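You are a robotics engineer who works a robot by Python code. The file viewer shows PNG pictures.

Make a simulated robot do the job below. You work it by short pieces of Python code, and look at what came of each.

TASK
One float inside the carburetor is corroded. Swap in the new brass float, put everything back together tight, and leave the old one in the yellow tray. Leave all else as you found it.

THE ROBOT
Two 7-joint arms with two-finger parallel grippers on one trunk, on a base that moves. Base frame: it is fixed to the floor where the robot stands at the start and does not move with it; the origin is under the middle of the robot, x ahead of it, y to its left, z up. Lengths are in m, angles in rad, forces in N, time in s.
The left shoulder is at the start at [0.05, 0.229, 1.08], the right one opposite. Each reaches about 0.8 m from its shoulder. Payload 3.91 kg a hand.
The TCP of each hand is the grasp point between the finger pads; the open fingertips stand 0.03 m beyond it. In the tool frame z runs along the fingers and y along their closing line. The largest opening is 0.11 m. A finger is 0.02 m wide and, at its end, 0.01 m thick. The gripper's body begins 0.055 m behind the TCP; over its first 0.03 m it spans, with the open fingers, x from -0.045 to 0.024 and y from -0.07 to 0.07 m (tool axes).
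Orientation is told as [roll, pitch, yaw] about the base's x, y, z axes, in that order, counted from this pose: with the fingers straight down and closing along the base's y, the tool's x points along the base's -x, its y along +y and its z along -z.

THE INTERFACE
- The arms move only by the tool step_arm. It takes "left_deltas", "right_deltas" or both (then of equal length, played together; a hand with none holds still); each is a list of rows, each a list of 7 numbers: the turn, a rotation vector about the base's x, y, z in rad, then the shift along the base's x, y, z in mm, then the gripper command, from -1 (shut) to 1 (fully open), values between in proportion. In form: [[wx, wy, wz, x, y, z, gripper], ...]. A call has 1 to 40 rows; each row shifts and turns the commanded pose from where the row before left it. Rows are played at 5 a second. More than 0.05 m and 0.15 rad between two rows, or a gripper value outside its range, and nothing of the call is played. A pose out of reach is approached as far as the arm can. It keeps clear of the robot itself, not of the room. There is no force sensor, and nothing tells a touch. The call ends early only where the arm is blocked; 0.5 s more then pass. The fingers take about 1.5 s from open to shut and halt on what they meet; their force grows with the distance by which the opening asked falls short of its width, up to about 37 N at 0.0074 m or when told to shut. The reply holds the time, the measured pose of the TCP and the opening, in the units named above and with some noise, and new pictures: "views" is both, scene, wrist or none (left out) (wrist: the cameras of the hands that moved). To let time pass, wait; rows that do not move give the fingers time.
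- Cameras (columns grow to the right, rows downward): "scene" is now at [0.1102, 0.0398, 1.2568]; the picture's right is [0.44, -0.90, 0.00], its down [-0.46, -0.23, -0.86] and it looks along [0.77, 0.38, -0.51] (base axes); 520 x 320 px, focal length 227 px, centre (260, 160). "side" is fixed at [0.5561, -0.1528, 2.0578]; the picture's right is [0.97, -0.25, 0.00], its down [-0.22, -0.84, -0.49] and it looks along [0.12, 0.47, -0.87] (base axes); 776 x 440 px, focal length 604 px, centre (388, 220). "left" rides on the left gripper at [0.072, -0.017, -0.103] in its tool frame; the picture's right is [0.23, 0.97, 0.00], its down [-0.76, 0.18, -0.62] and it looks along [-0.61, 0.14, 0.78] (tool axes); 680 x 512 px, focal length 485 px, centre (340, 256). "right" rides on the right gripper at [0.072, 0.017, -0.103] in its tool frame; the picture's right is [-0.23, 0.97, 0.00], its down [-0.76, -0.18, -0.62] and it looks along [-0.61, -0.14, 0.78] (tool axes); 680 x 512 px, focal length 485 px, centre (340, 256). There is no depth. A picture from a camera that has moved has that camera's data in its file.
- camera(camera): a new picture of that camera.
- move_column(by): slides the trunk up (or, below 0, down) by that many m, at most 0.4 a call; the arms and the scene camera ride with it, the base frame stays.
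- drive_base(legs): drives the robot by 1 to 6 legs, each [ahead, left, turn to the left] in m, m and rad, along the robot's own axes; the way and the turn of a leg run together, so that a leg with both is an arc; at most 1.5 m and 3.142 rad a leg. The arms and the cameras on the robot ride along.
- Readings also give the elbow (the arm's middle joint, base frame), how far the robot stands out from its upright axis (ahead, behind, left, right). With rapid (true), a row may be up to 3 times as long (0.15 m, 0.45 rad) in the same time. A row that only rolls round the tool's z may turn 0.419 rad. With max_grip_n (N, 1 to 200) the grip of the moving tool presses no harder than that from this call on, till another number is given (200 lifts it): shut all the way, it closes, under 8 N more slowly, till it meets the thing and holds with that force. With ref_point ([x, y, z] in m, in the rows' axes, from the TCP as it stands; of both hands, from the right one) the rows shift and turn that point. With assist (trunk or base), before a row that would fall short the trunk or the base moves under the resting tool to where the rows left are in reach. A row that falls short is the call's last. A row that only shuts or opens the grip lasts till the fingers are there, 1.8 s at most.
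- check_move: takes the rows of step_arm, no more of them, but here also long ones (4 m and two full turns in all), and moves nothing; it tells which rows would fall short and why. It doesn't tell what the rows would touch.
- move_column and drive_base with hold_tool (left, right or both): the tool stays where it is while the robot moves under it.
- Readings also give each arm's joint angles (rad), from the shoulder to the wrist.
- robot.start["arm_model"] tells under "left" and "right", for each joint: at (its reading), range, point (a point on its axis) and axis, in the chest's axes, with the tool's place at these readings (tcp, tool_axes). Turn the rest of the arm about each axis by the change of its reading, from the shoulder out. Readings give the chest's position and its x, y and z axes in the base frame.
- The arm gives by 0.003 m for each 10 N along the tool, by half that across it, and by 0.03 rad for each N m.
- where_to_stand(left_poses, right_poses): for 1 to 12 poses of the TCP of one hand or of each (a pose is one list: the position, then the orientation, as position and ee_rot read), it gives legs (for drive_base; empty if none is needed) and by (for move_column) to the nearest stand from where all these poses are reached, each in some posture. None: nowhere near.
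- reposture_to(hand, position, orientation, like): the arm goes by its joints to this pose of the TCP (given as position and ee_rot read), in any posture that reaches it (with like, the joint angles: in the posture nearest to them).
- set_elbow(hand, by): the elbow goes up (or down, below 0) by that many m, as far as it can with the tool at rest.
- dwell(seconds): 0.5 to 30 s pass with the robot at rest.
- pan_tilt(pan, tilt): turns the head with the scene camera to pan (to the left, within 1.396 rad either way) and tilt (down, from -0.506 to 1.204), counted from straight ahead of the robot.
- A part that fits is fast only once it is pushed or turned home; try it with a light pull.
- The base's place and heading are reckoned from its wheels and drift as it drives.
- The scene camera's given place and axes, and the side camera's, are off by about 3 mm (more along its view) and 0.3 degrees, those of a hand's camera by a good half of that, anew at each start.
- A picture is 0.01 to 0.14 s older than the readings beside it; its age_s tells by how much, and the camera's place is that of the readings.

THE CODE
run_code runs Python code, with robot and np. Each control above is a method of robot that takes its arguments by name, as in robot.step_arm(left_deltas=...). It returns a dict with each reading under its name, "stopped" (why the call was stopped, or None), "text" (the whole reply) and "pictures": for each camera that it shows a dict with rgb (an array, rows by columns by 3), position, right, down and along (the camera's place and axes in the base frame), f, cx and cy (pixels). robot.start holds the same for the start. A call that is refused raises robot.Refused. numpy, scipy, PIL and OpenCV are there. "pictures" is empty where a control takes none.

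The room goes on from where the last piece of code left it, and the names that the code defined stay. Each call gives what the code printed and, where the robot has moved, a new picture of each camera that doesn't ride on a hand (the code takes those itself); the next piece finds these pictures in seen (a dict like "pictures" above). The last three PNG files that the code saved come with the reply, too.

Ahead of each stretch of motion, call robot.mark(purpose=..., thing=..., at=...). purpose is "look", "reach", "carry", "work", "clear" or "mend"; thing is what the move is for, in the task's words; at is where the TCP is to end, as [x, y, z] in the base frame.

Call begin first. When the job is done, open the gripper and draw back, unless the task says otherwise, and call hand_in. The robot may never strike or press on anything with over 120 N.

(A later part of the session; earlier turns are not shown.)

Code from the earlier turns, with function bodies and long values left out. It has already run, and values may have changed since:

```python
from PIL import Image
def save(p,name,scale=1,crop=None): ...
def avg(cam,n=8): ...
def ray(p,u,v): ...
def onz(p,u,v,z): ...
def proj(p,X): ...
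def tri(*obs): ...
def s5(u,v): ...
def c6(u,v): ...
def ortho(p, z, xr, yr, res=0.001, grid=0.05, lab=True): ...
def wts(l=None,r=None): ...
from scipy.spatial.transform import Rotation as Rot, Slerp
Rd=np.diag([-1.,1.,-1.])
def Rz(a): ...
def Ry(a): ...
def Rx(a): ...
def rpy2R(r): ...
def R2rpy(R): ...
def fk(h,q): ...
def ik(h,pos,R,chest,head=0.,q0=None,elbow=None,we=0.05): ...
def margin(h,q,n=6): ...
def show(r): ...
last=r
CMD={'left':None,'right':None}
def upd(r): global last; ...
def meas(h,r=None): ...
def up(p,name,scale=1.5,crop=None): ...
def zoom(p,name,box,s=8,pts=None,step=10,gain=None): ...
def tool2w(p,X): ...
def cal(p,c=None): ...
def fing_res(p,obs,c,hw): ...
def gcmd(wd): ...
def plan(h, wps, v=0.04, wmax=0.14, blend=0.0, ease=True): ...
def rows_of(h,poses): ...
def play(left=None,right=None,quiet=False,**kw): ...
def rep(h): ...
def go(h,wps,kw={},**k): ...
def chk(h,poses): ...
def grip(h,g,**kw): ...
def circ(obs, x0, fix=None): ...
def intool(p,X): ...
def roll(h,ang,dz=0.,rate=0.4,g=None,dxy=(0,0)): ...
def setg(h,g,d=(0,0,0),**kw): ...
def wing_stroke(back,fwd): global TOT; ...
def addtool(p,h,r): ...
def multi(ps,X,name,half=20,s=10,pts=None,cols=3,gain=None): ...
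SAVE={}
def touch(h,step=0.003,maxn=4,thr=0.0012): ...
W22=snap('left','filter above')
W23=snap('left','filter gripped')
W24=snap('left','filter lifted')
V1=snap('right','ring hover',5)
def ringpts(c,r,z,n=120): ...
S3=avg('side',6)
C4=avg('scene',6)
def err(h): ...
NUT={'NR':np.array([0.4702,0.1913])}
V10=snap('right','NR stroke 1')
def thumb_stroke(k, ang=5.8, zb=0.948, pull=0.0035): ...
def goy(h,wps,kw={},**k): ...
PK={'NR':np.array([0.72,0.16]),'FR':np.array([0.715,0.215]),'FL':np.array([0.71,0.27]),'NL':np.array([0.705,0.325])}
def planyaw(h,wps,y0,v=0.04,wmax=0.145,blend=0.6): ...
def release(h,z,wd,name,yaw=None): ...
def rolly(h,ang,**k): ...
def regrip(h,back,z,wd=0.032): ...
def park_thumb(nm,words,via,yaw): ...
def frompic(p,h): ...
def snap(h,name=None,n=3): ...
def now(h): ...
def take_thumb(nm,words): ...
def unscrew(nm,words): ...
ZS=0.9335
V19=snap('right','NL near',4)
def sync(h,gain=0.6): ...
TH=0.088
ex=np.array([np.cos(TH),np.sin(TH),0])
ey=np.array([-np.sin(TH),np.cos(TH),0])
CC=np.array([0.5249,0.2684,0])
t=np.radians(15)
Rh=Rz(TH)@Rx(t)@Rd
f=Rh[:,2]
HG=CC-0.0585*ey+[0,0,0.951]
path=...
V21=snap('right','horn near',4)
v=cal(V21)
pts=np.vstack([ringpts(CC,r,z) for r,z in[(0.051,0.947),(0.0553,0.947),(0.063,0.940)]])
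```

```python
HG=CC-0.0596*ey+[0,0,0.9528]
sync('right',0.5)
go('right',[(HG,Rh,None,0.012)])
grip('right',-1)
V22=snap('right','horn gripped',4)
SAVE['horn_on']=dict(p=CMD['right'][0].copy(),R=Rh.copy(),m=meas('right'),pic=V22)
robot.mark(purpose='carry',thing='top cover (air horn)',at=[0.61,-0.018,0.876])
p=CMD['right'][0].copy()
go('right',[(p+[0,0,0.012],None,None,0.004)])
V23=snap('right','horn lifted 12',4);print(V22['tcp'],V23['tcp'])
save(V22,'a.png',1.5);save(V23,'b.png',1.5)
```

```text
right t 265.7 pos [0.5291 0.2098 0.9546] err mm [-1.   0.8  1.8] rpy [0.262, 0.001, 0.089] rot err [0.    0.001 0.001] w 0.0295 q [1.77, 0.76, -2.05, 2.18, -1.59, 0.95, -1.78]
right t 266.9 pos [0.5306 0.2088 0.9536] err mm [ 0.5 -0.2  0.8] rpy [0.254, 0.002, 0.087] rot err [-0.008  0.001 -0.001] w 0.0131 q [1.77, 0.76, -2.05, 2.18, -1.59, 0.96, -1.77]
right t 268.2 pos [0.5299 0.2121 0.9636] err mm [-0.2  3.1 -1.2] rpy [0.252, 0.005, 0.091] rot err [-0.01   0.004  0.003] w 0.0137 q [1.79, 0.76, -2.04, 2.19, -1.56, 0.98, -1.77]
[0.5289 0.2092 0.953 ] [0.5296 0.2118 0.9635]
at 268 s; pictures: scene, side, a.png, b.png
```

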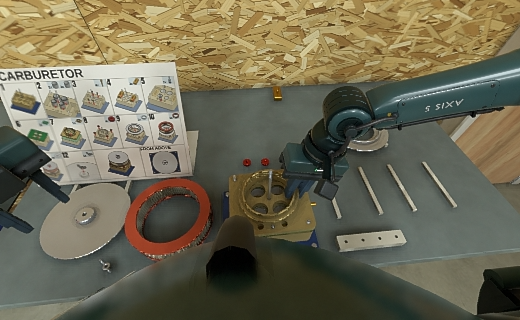

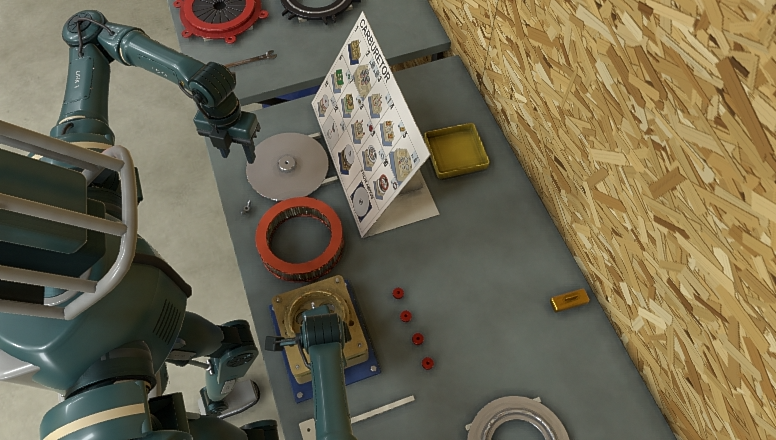

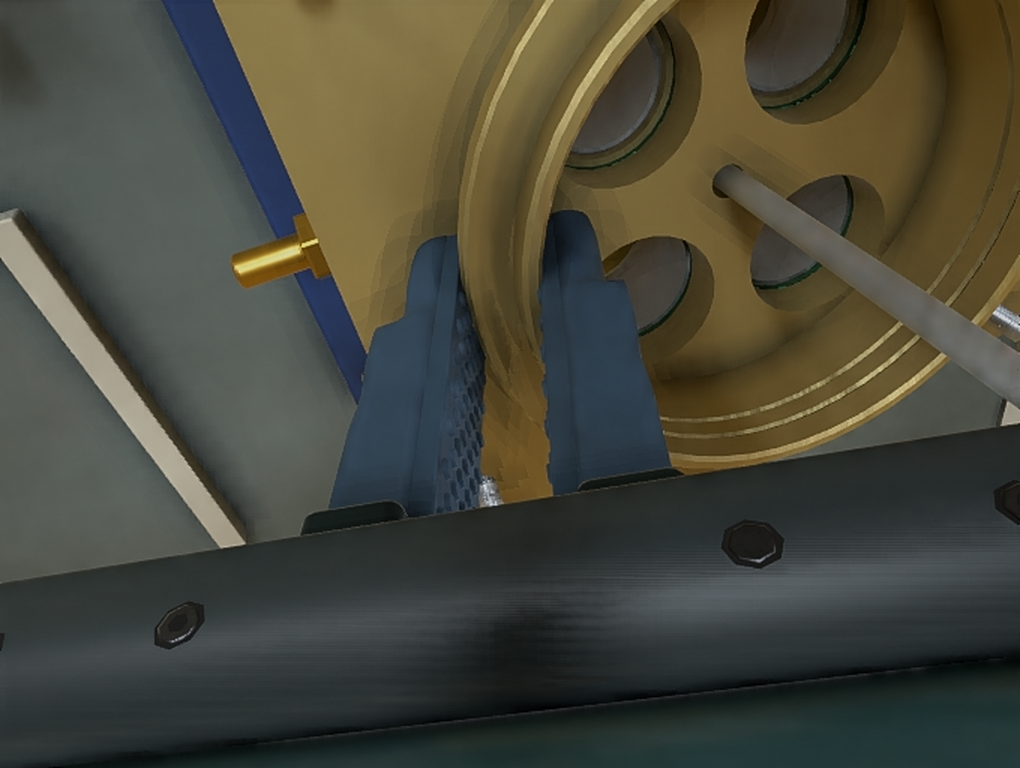

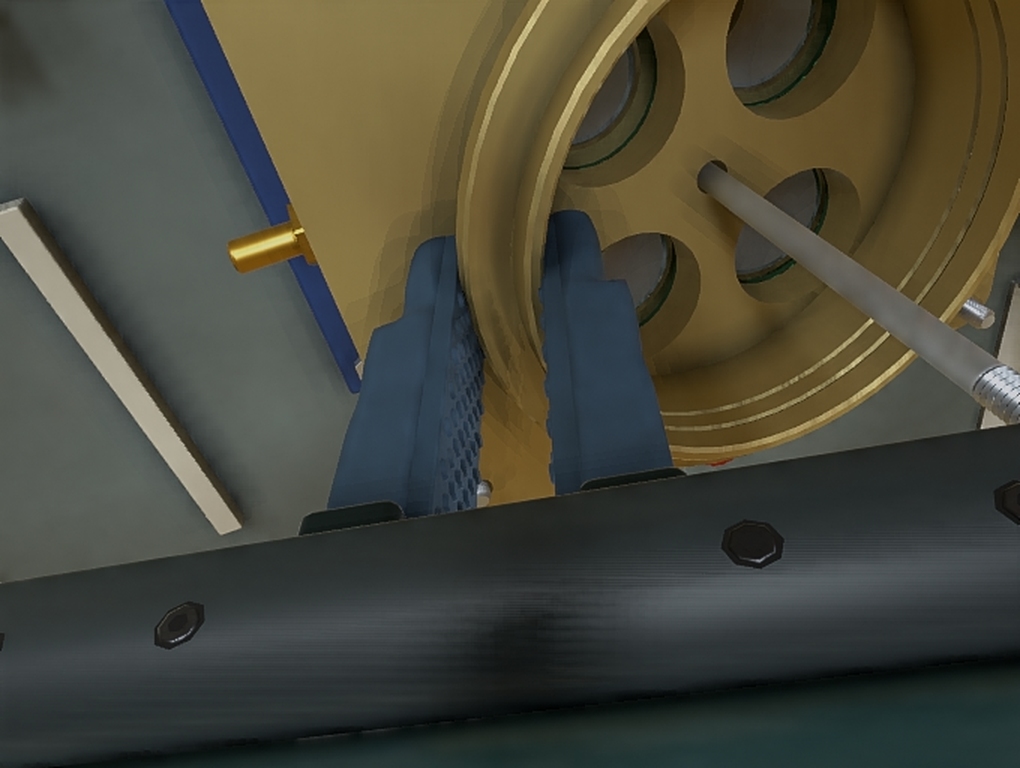

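```python
zoom(V22,'a.png',(350,0,680,330),4,step=20);zoom(V23,'b.png',(350,0,680,330),4,step=20)
S4=avg('side',6);C5=avg('scene',6)
Image.fromarray(np.hstack([zoom(C5,None,(215,150,335,255),6),zoom(C4,None,(215,150,335,255),6)])).save('c.png')
```

```text
at 268 s; pictures: a.png, b.png, c.png
```

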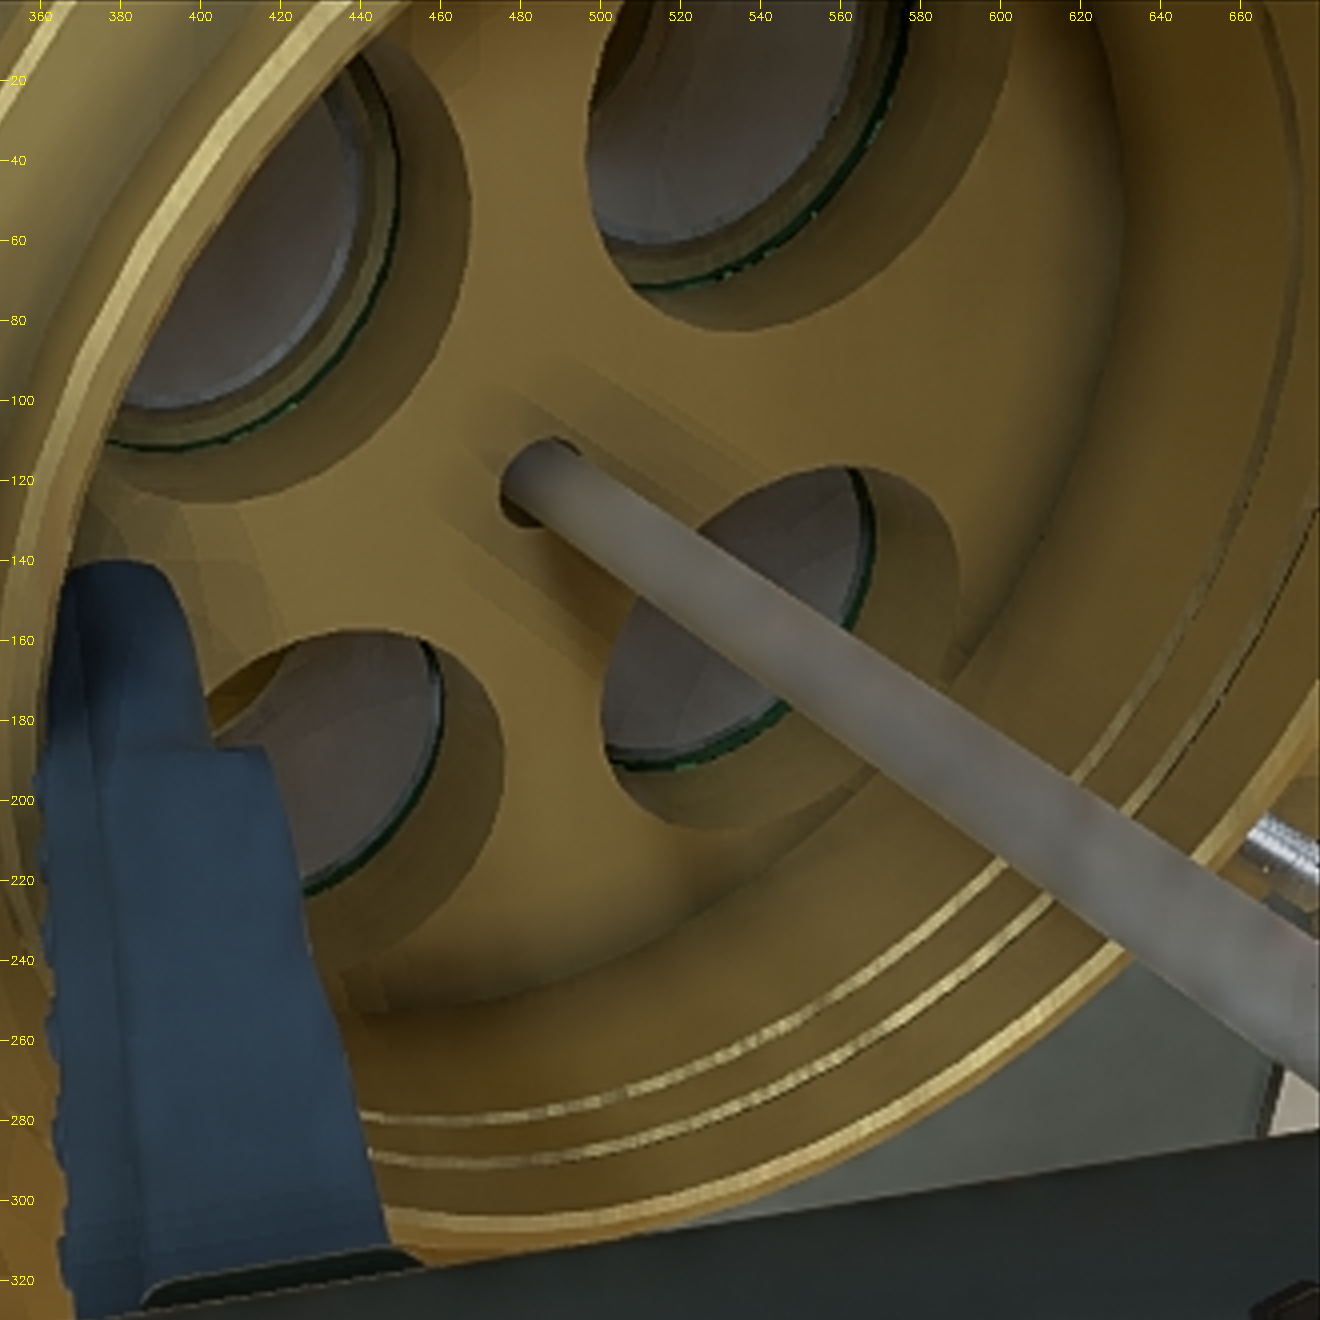

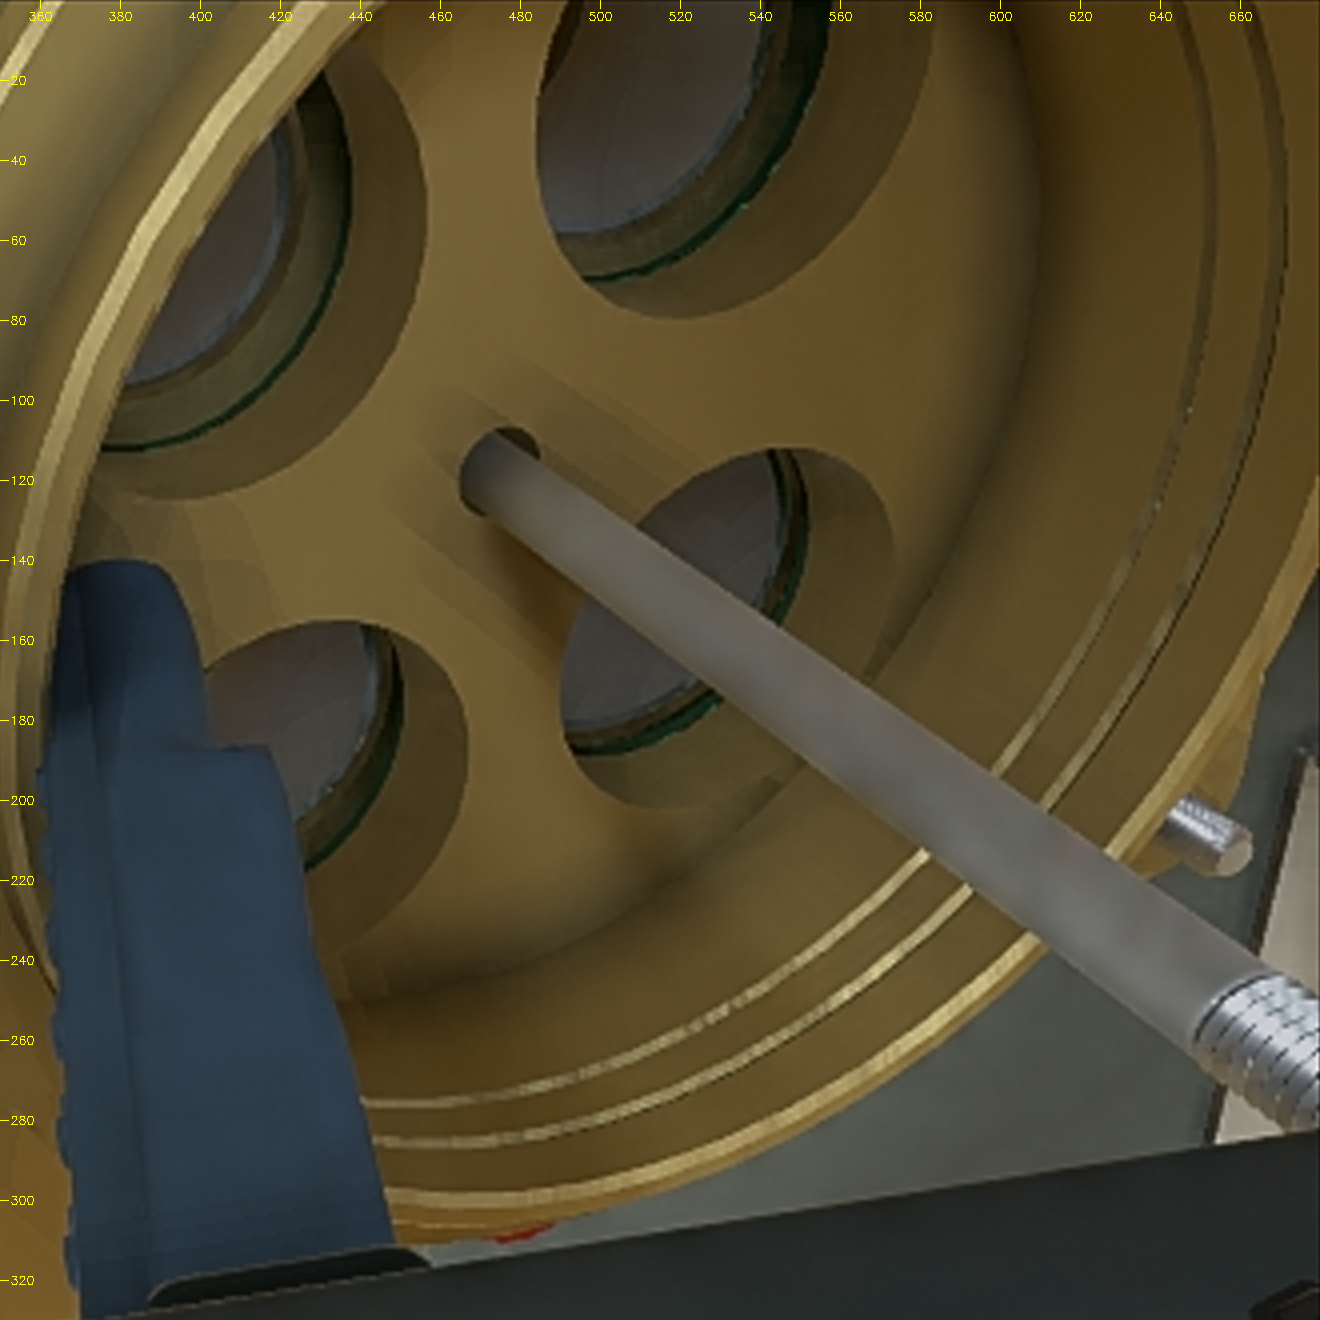

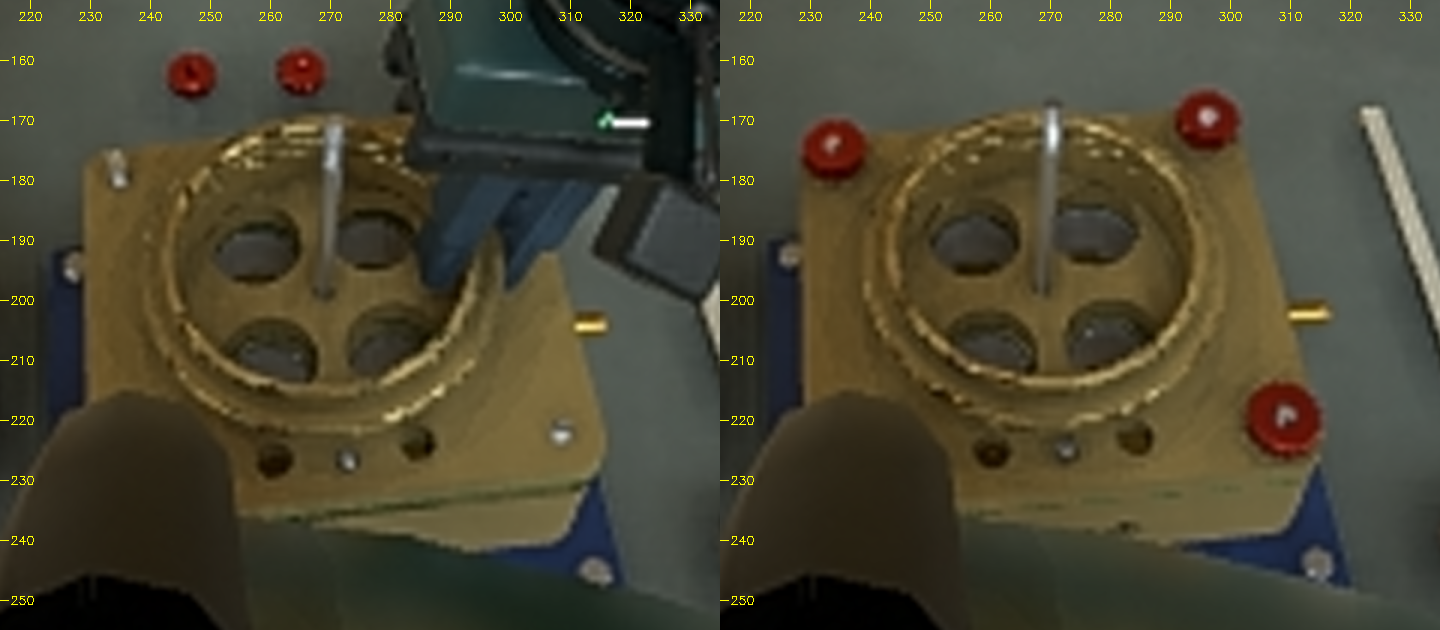

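```python
def bright(p,g=2.2): 
    o=dict(p);o['rgb']=np.clip(np.asarray(p['rgb'])*g,0,255);return o
Image.fromarray(np.vstack([np.hstack([zoom(bright(V),None,(385,10,475,125),7) for V in (V22,V23)]),np.hstack([zoom(bright(V),None,(490+d,0,580+d,75),7) for V,d in ((V22,5),(V23,-10))])])).save('a.png')
Image.fromarray(np.hstack([zoom(bright(S,1.5),None,(280,325,380,405),7) for S in (S3,S4)])).save('b.png')
Image.fromarray(np.vstack([zoom(bright(S,1.5),None,(250,215,325,250),16) for S in (C4,C5)])).save('c.png')
```

```text
at 268 s; pictures: a.png, b.png, c.png
```

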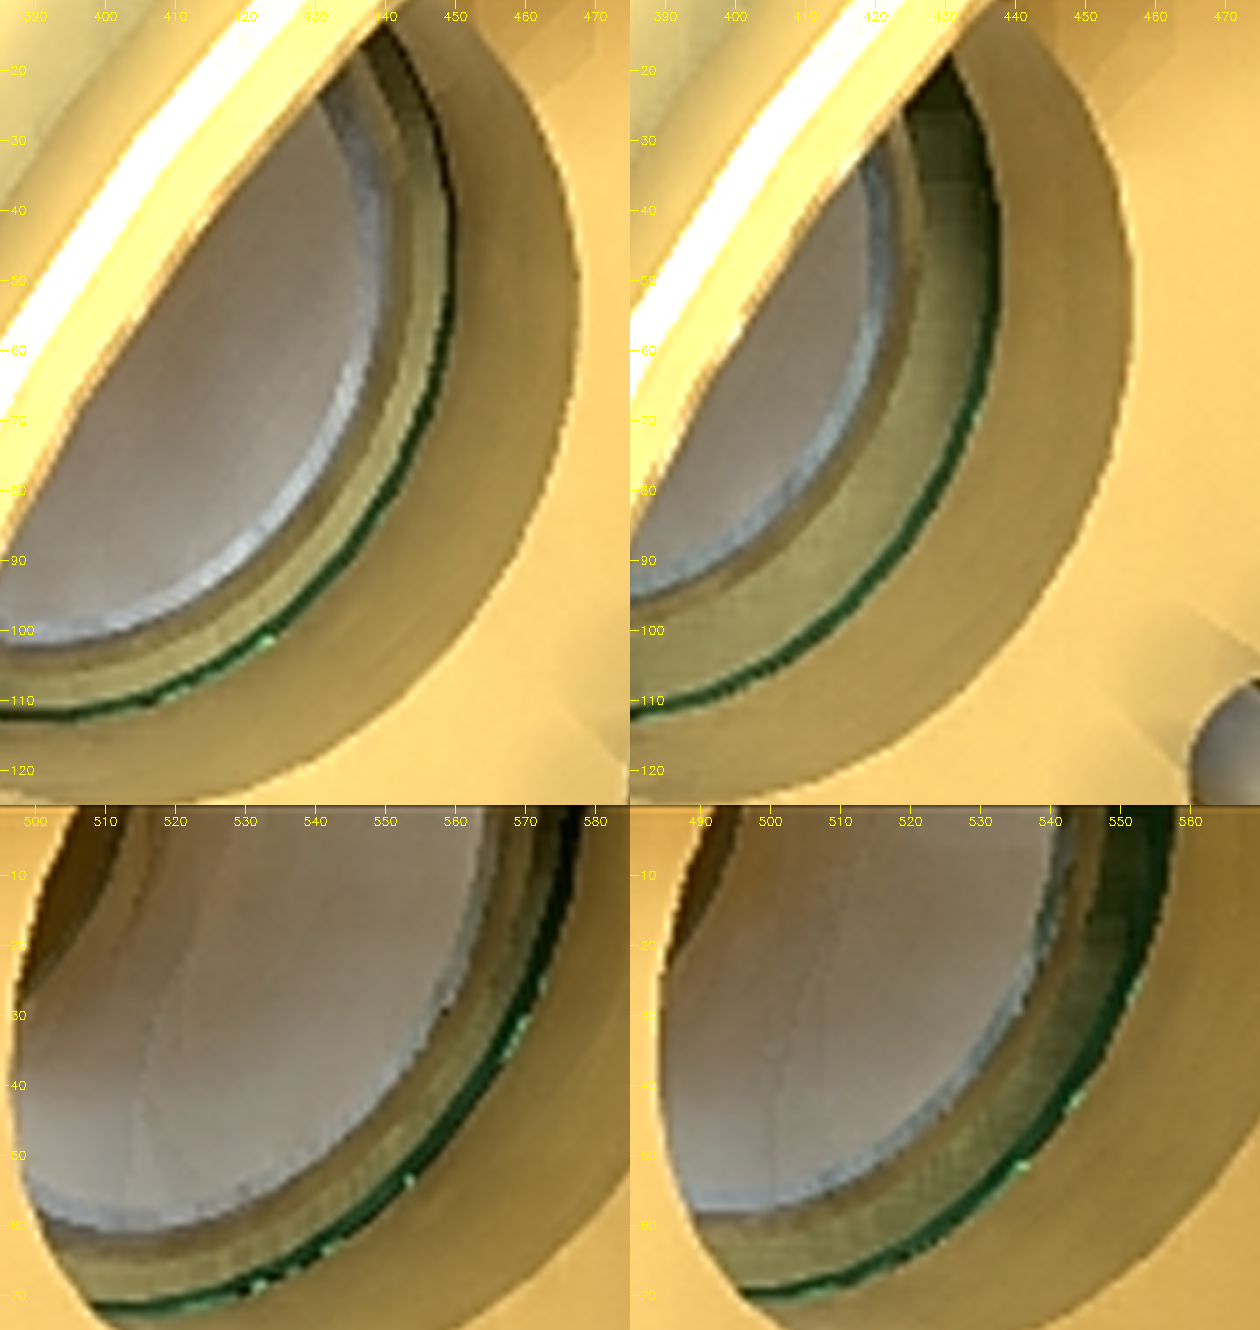

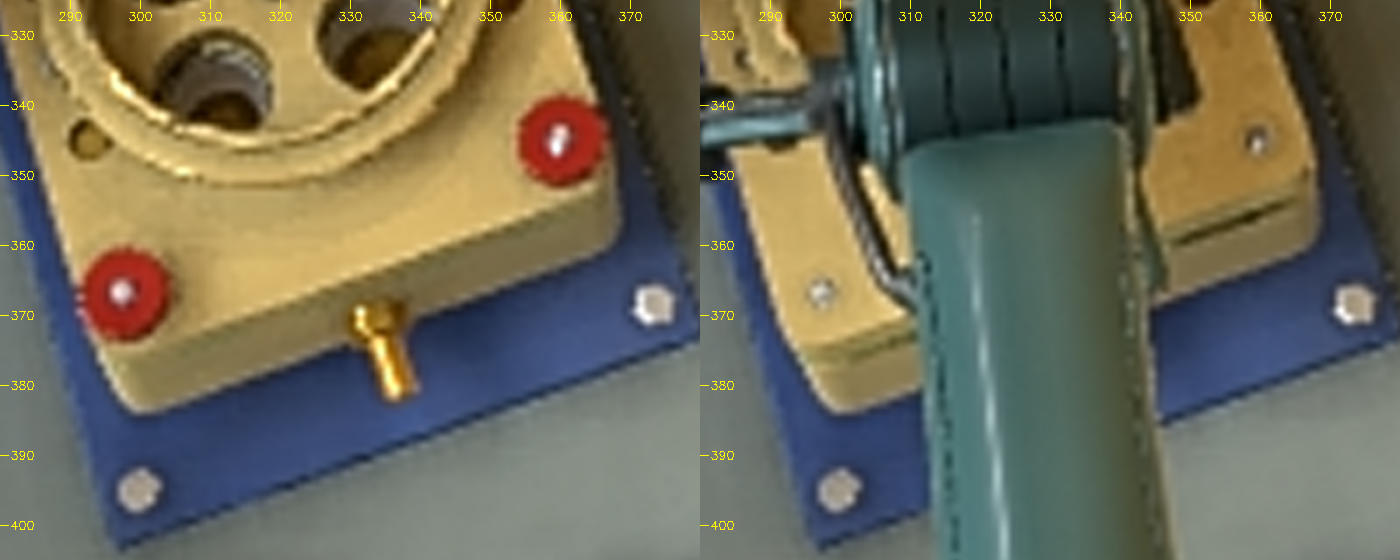

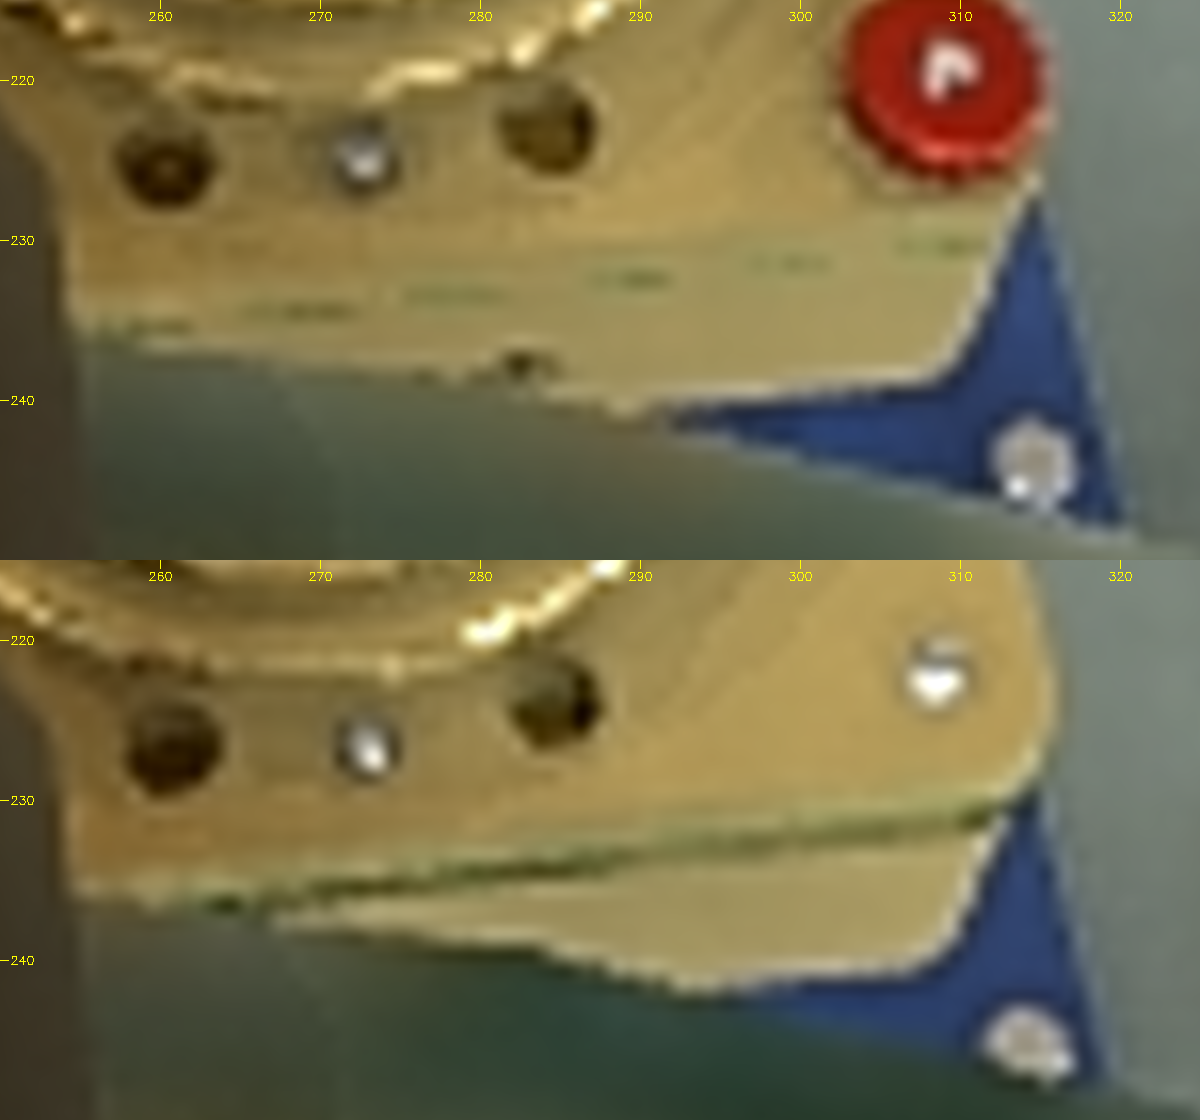

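```python
robot.mark(purpose='mend',thing='top cover (air horn)',at=HG.tolist())
p=SAVE['horn_on']['p']
go('right',[(p+[0,0,0.0005],None,None,0.005)])
grip('right',gcmd(0.03))
V24=snap('right','horn back',3)
th=np.radians(28);Rh2=Rz(TH)@Ry(th)@Rd;f2=Rh2[:,2]
HG2=CC+0.0071*ex+[0,0,0.9555]
robot.mark(purpose='reach',thing='top cover (air horn)',at=HG2.tolist())
Rm=Slerp([0,1],Rot.from_matrix([Rh,Rh2]))([0.6]).as_matrix()[0]
path=plan('right',[(HG-0.05*f,Rh,None,0.02),(HG2-0.085*f2+0.012*ex-0.045*ey,Rm,gcmd(0.045)),(HG2-0.085*f2+0.004*ex,Rh2,gcmd(0.06)),(HG2-0.04*f2,Rh2,None,0.02)],v=0.03,blend=0.4)
# clearance of the fingers from the centre stud along the way
for P,R,g in path:
    wd=(g+1)*0.055
    q=np.array([[x,sy*(wd/2+y),z] for x in(-0.01,0,0.01) for sy in(1,-1) for y in(0,0.007,0.014) for z in np.linspace(-0.055,0.03,10)]+[[x,y,-0.055] for x in(-0.024,0,0.024) for y in np.linspace(-0.07,0.07,15)])@R.T+P
    d=np.linalg.norm(q-np.c_[np.full(len(q),CC[0]),np.full(len(q),CC[1]),np.minimum(q[:,2],1.025)],axis=1).min()
    print(round(d,3),round(q[:,2].min(),3),end=' | ')
print(chk('right',path+[[HG2,Rh2,0]]))
save(V24,'a.png',1.5)
```

```text
right t 269.4 pos [0.5288 0.21   0.954 ] err mm [-1.3  1.   0.7] rpy [0.255, 0.002, 0.089] rot err [-0.007  0.001  0.001] w 0.0131 q [1.77, 0.76, -2.05, 2.18, -1.59, 0.96, -1.77]
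right t 270.2 pos [0.5303 0.2083 0.9562] err mm [ 0.2 -0.7  2.9] rpy [0.263, 0.001, 0.09] rot err [0.001 0.001 0.002] w 0.0302 q [1.77, 0.77, -2.04, 2.18, -1.59, 0.96, -1.78]
0.009 0.922 | 0.024 0.938 | 0.035 0.957 | 0.03 0.971 | 0.028 0.983 | 0.038 0.994 | 0.035 0.997 | 0.039 0.994 | 0.034 0.979 | 0.031 0.965 | 0.03 0.96 | every row is in reach
at 270 s; pictures: scene, side, a.png
```

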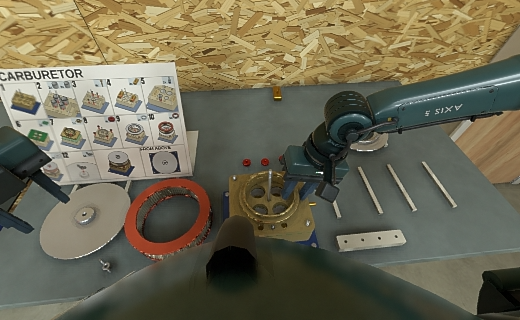

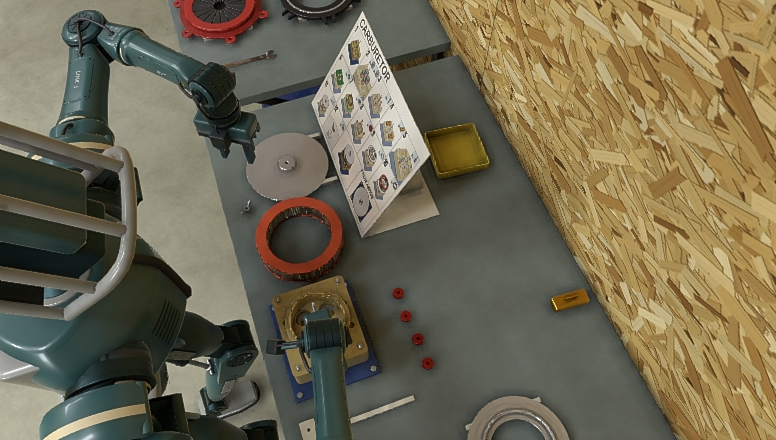

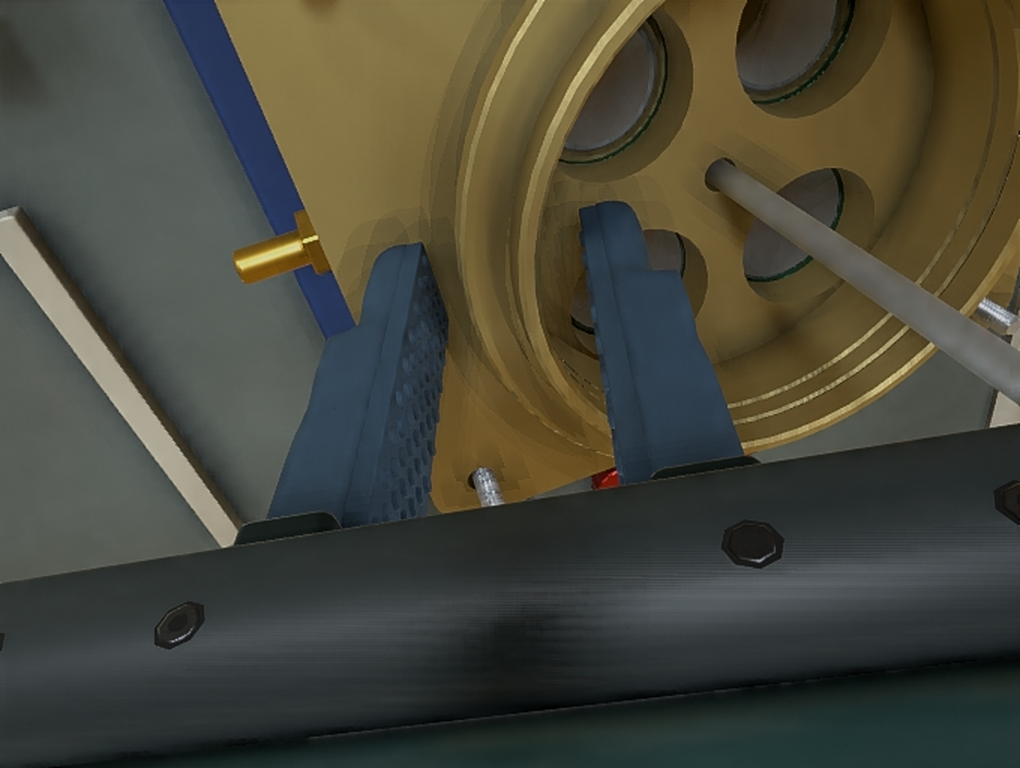

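```python
play(right=path)
V25=snap('right','horn centre near',4);v=cal(V25)
pts=np.vstack([ringpts(CC,0.051,0.947),ringpts(CC,0.051,0.9174),[[CC[0],CC[1],1.025],[CC[0],CC[1],0.9174]]])
zoom(V25,'a.png',(100,0,600,380),2.7,proj(v,pts),step=20);print(V25['tcp'])
```

```text
right t 272.9 pos [0.551  0.2703 0.9919] err mm [ 0.3 -0.4  1.1] rpy [-0.004, 0.487, 0.087] rot err [-0.003 -0.002  0.001] w 0.06 q [1.74, 0.33, -1.93, 1.59, -0.96, 1.47, -2.03]
[0.5509 0.2707 0.9928]
at 273 s; pictures: scene, side, a.png
```

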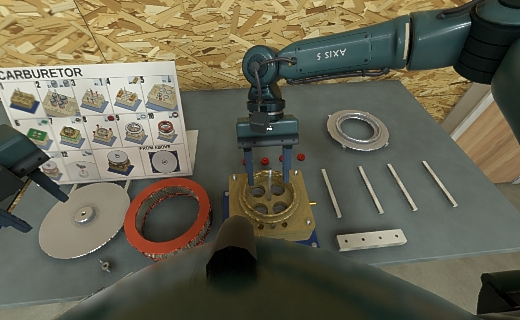

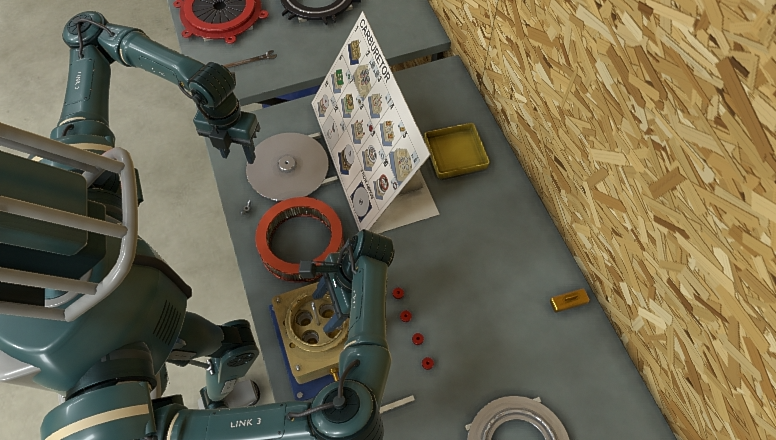

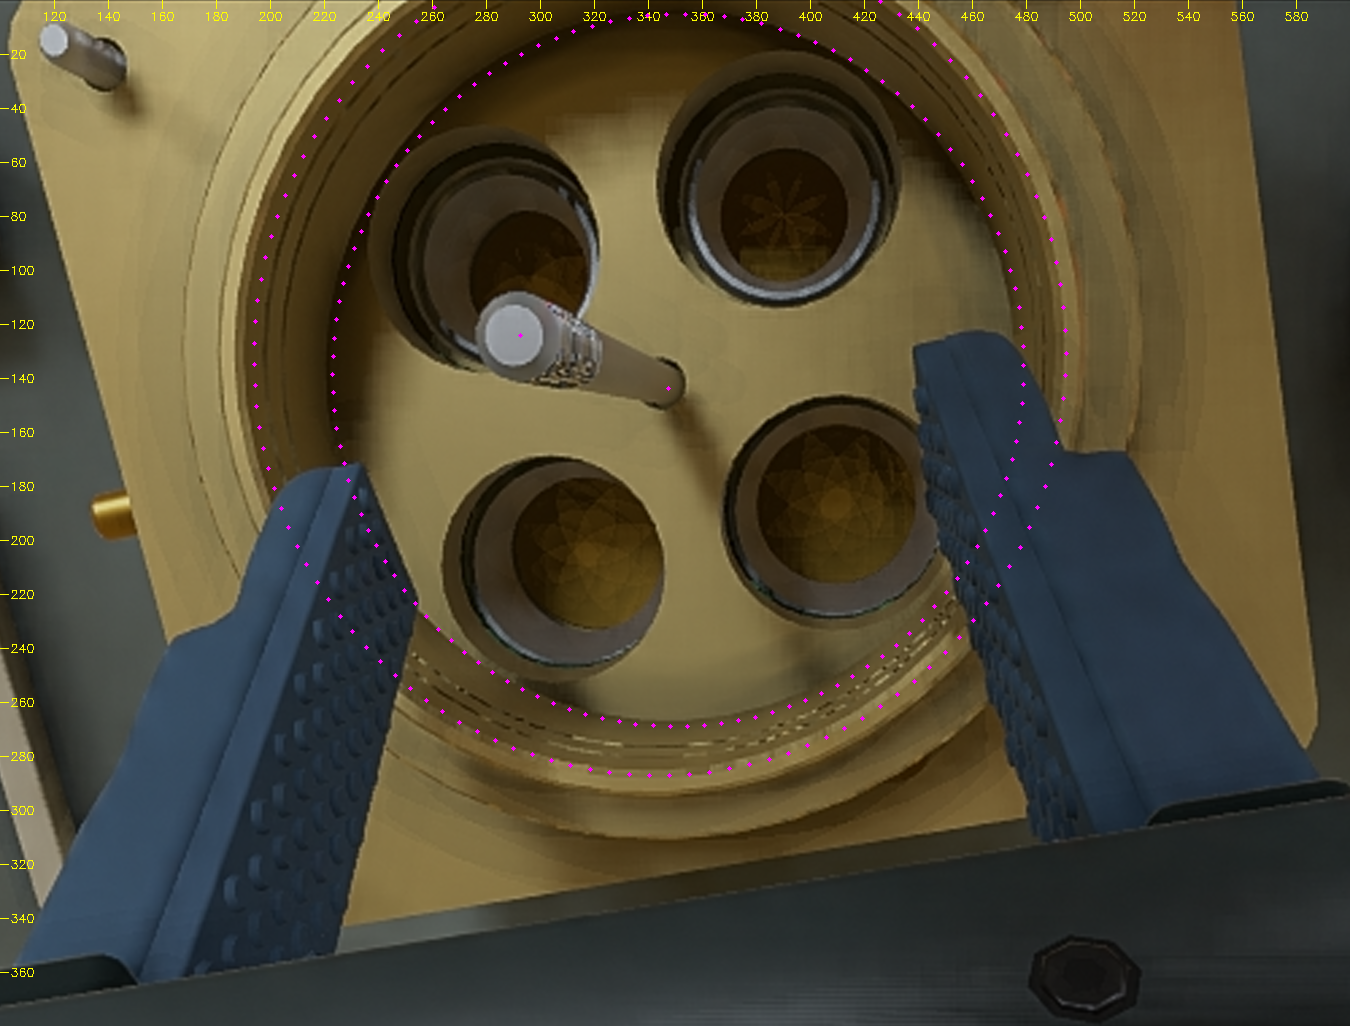

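```python
go('right',[(HG2+[0,0,-0.0008],Rh2,gcmd(0.066),0.014)])
grip('right',1.0)
V26=snap('right','horn spread',4)
SAVE['horn_on']=dict(p=CMD['right'][0].copy(),R=Rh2.copy(),m=meas('right'),pic=V26)
robot.mark(purpose='carry',thing='top cover (air horn)',at=[0.61,0.04,0.88])
p=CMD['right'][0].copy()
go('right',[(p+[0,0,0.012],None,None,0.004)])
V27=snap('right','horn lifted 12',4);print(V26['tcp'],V27['tcp'])
save(V26,'a.png',1.5);save(V27,'b.png',1.5)
```

```text
right t 274.3 pos [0.5337 0.2677 0.9557] err mm [ 1.7 -1.3  1. ] rpy [-0.004, 0.489, 0.088] rot err [-0.004 -0.     0.002] w 0.0651 q [1.68, 0.34, -1.96, 1.65, -1.02, 1.39, -2.0]
right t 279.5 pos [0.5337 0.2691 0.9565] err mm [1.7 0.1 1.8] rpy [0.002, 0.486, 0.086] rot err [ 0.002 -0.003 -0.003] w 0.0819 q [1.68, 0.34, -1.96, 1.64, -1.02, 1.39, -2.0]
right t 281.8 pos [0.5342 0.2699 0.9651] err mm [ 2.2  0.9 -1.6] rpy [-0.003, 0.481, 0.088] rot err [-0.002 -0.008  0.001] w 0.0819 q [1.7, 0.34, -1.95, 1.66, -1.01, 1.4, -1.99]
[0.5336 0.2682 0.9574] [0.5344 0.268  0.9651]
at 283 s; pictures: scene, side, a.png, b.png
```

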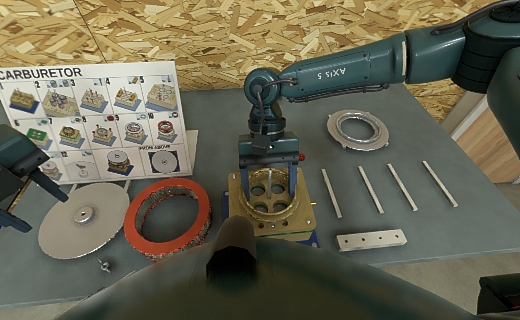

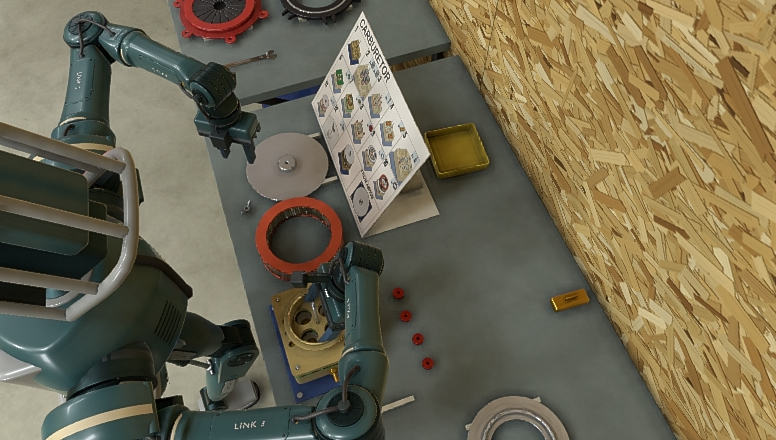

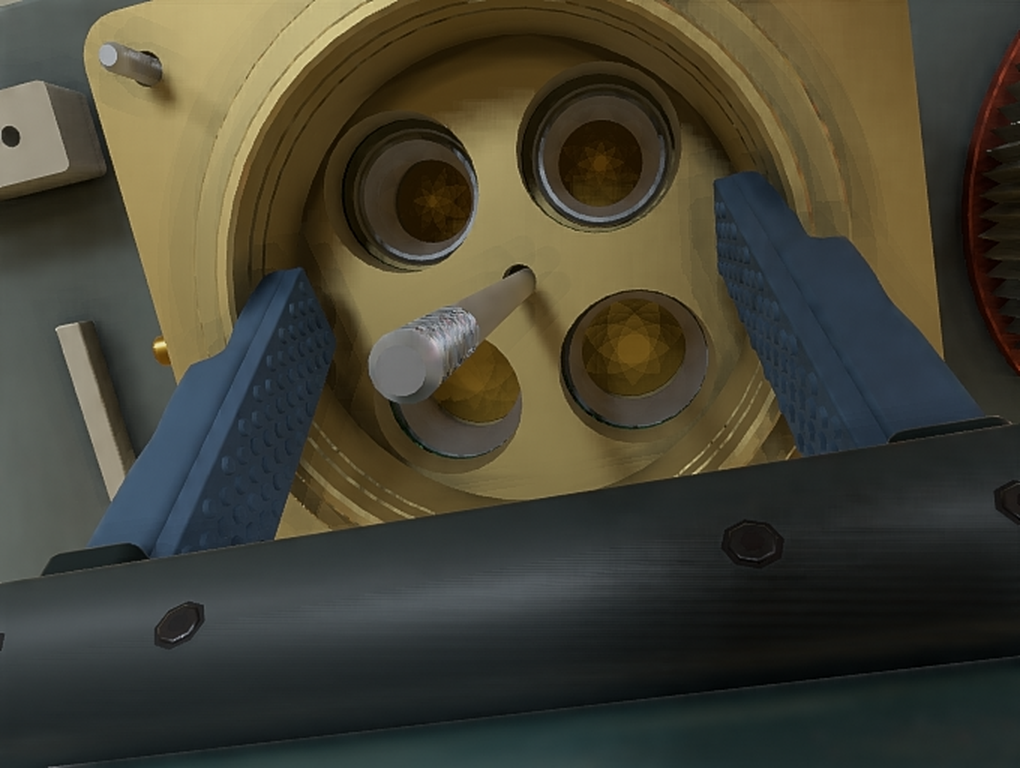

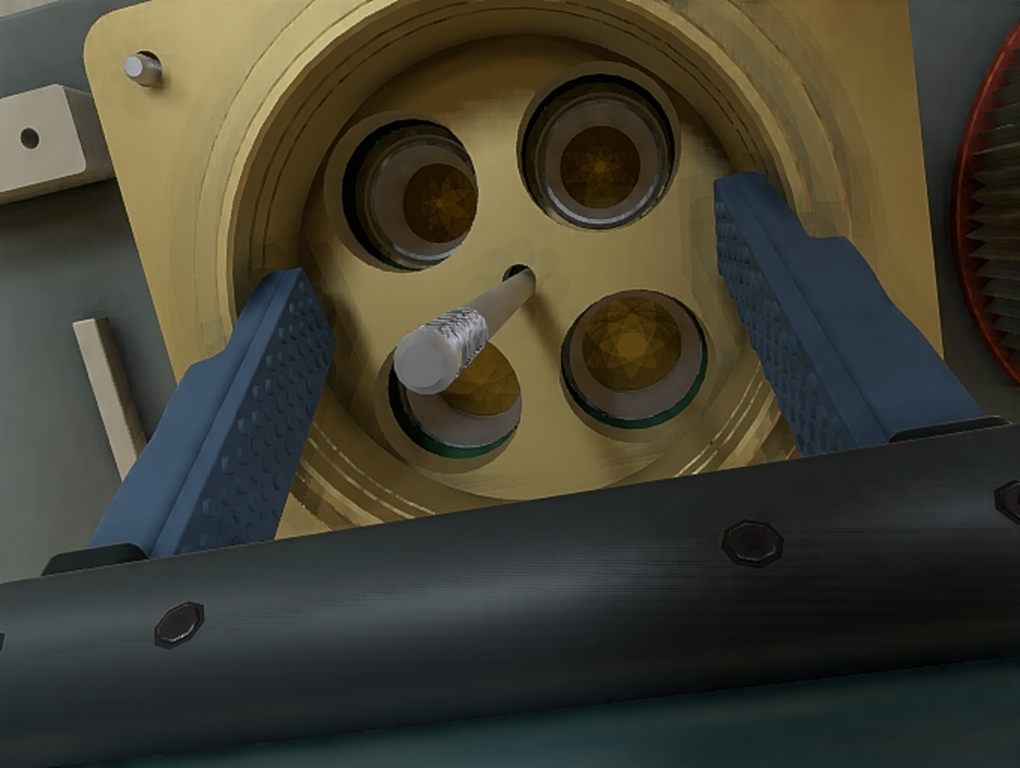

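```python
p=CMD['right'][0].copy()
go('right',[(p+[0.0012,0.0003,0.003],None,None,0.004),(p+[0.0012,0.0003,0.035],None,None,0.008)])
V28=snap('right','horn lifted 45',4);print(V28['tcp'])
save(V28,'a.png',1.5)
S5=avg('side',4);C6=avg('scene',4)
Image.fromarray(np.hstack([zoom(bright(S5,1.4),None,(260,270,390,410),5),zoom(bright(C6,1.4),None,(210,125,340,265),5)])).save('b.png')
```

```text
right t 286.8 pos [0.5344 0.2692 1.0016] err mm [ 1.2 -0.1 -0.1] rpy [-0.003, 0.482, 0.088] rot err [-0.002 -0.007  0.001] w 0.0819 q [1.78, 0.35, -1.92, 1.68, -0.93, 1.45, -1.97]
[0.5331 0.2689 1.0023]
at 290 s; pictures: scene, side, a.png, b.png
```

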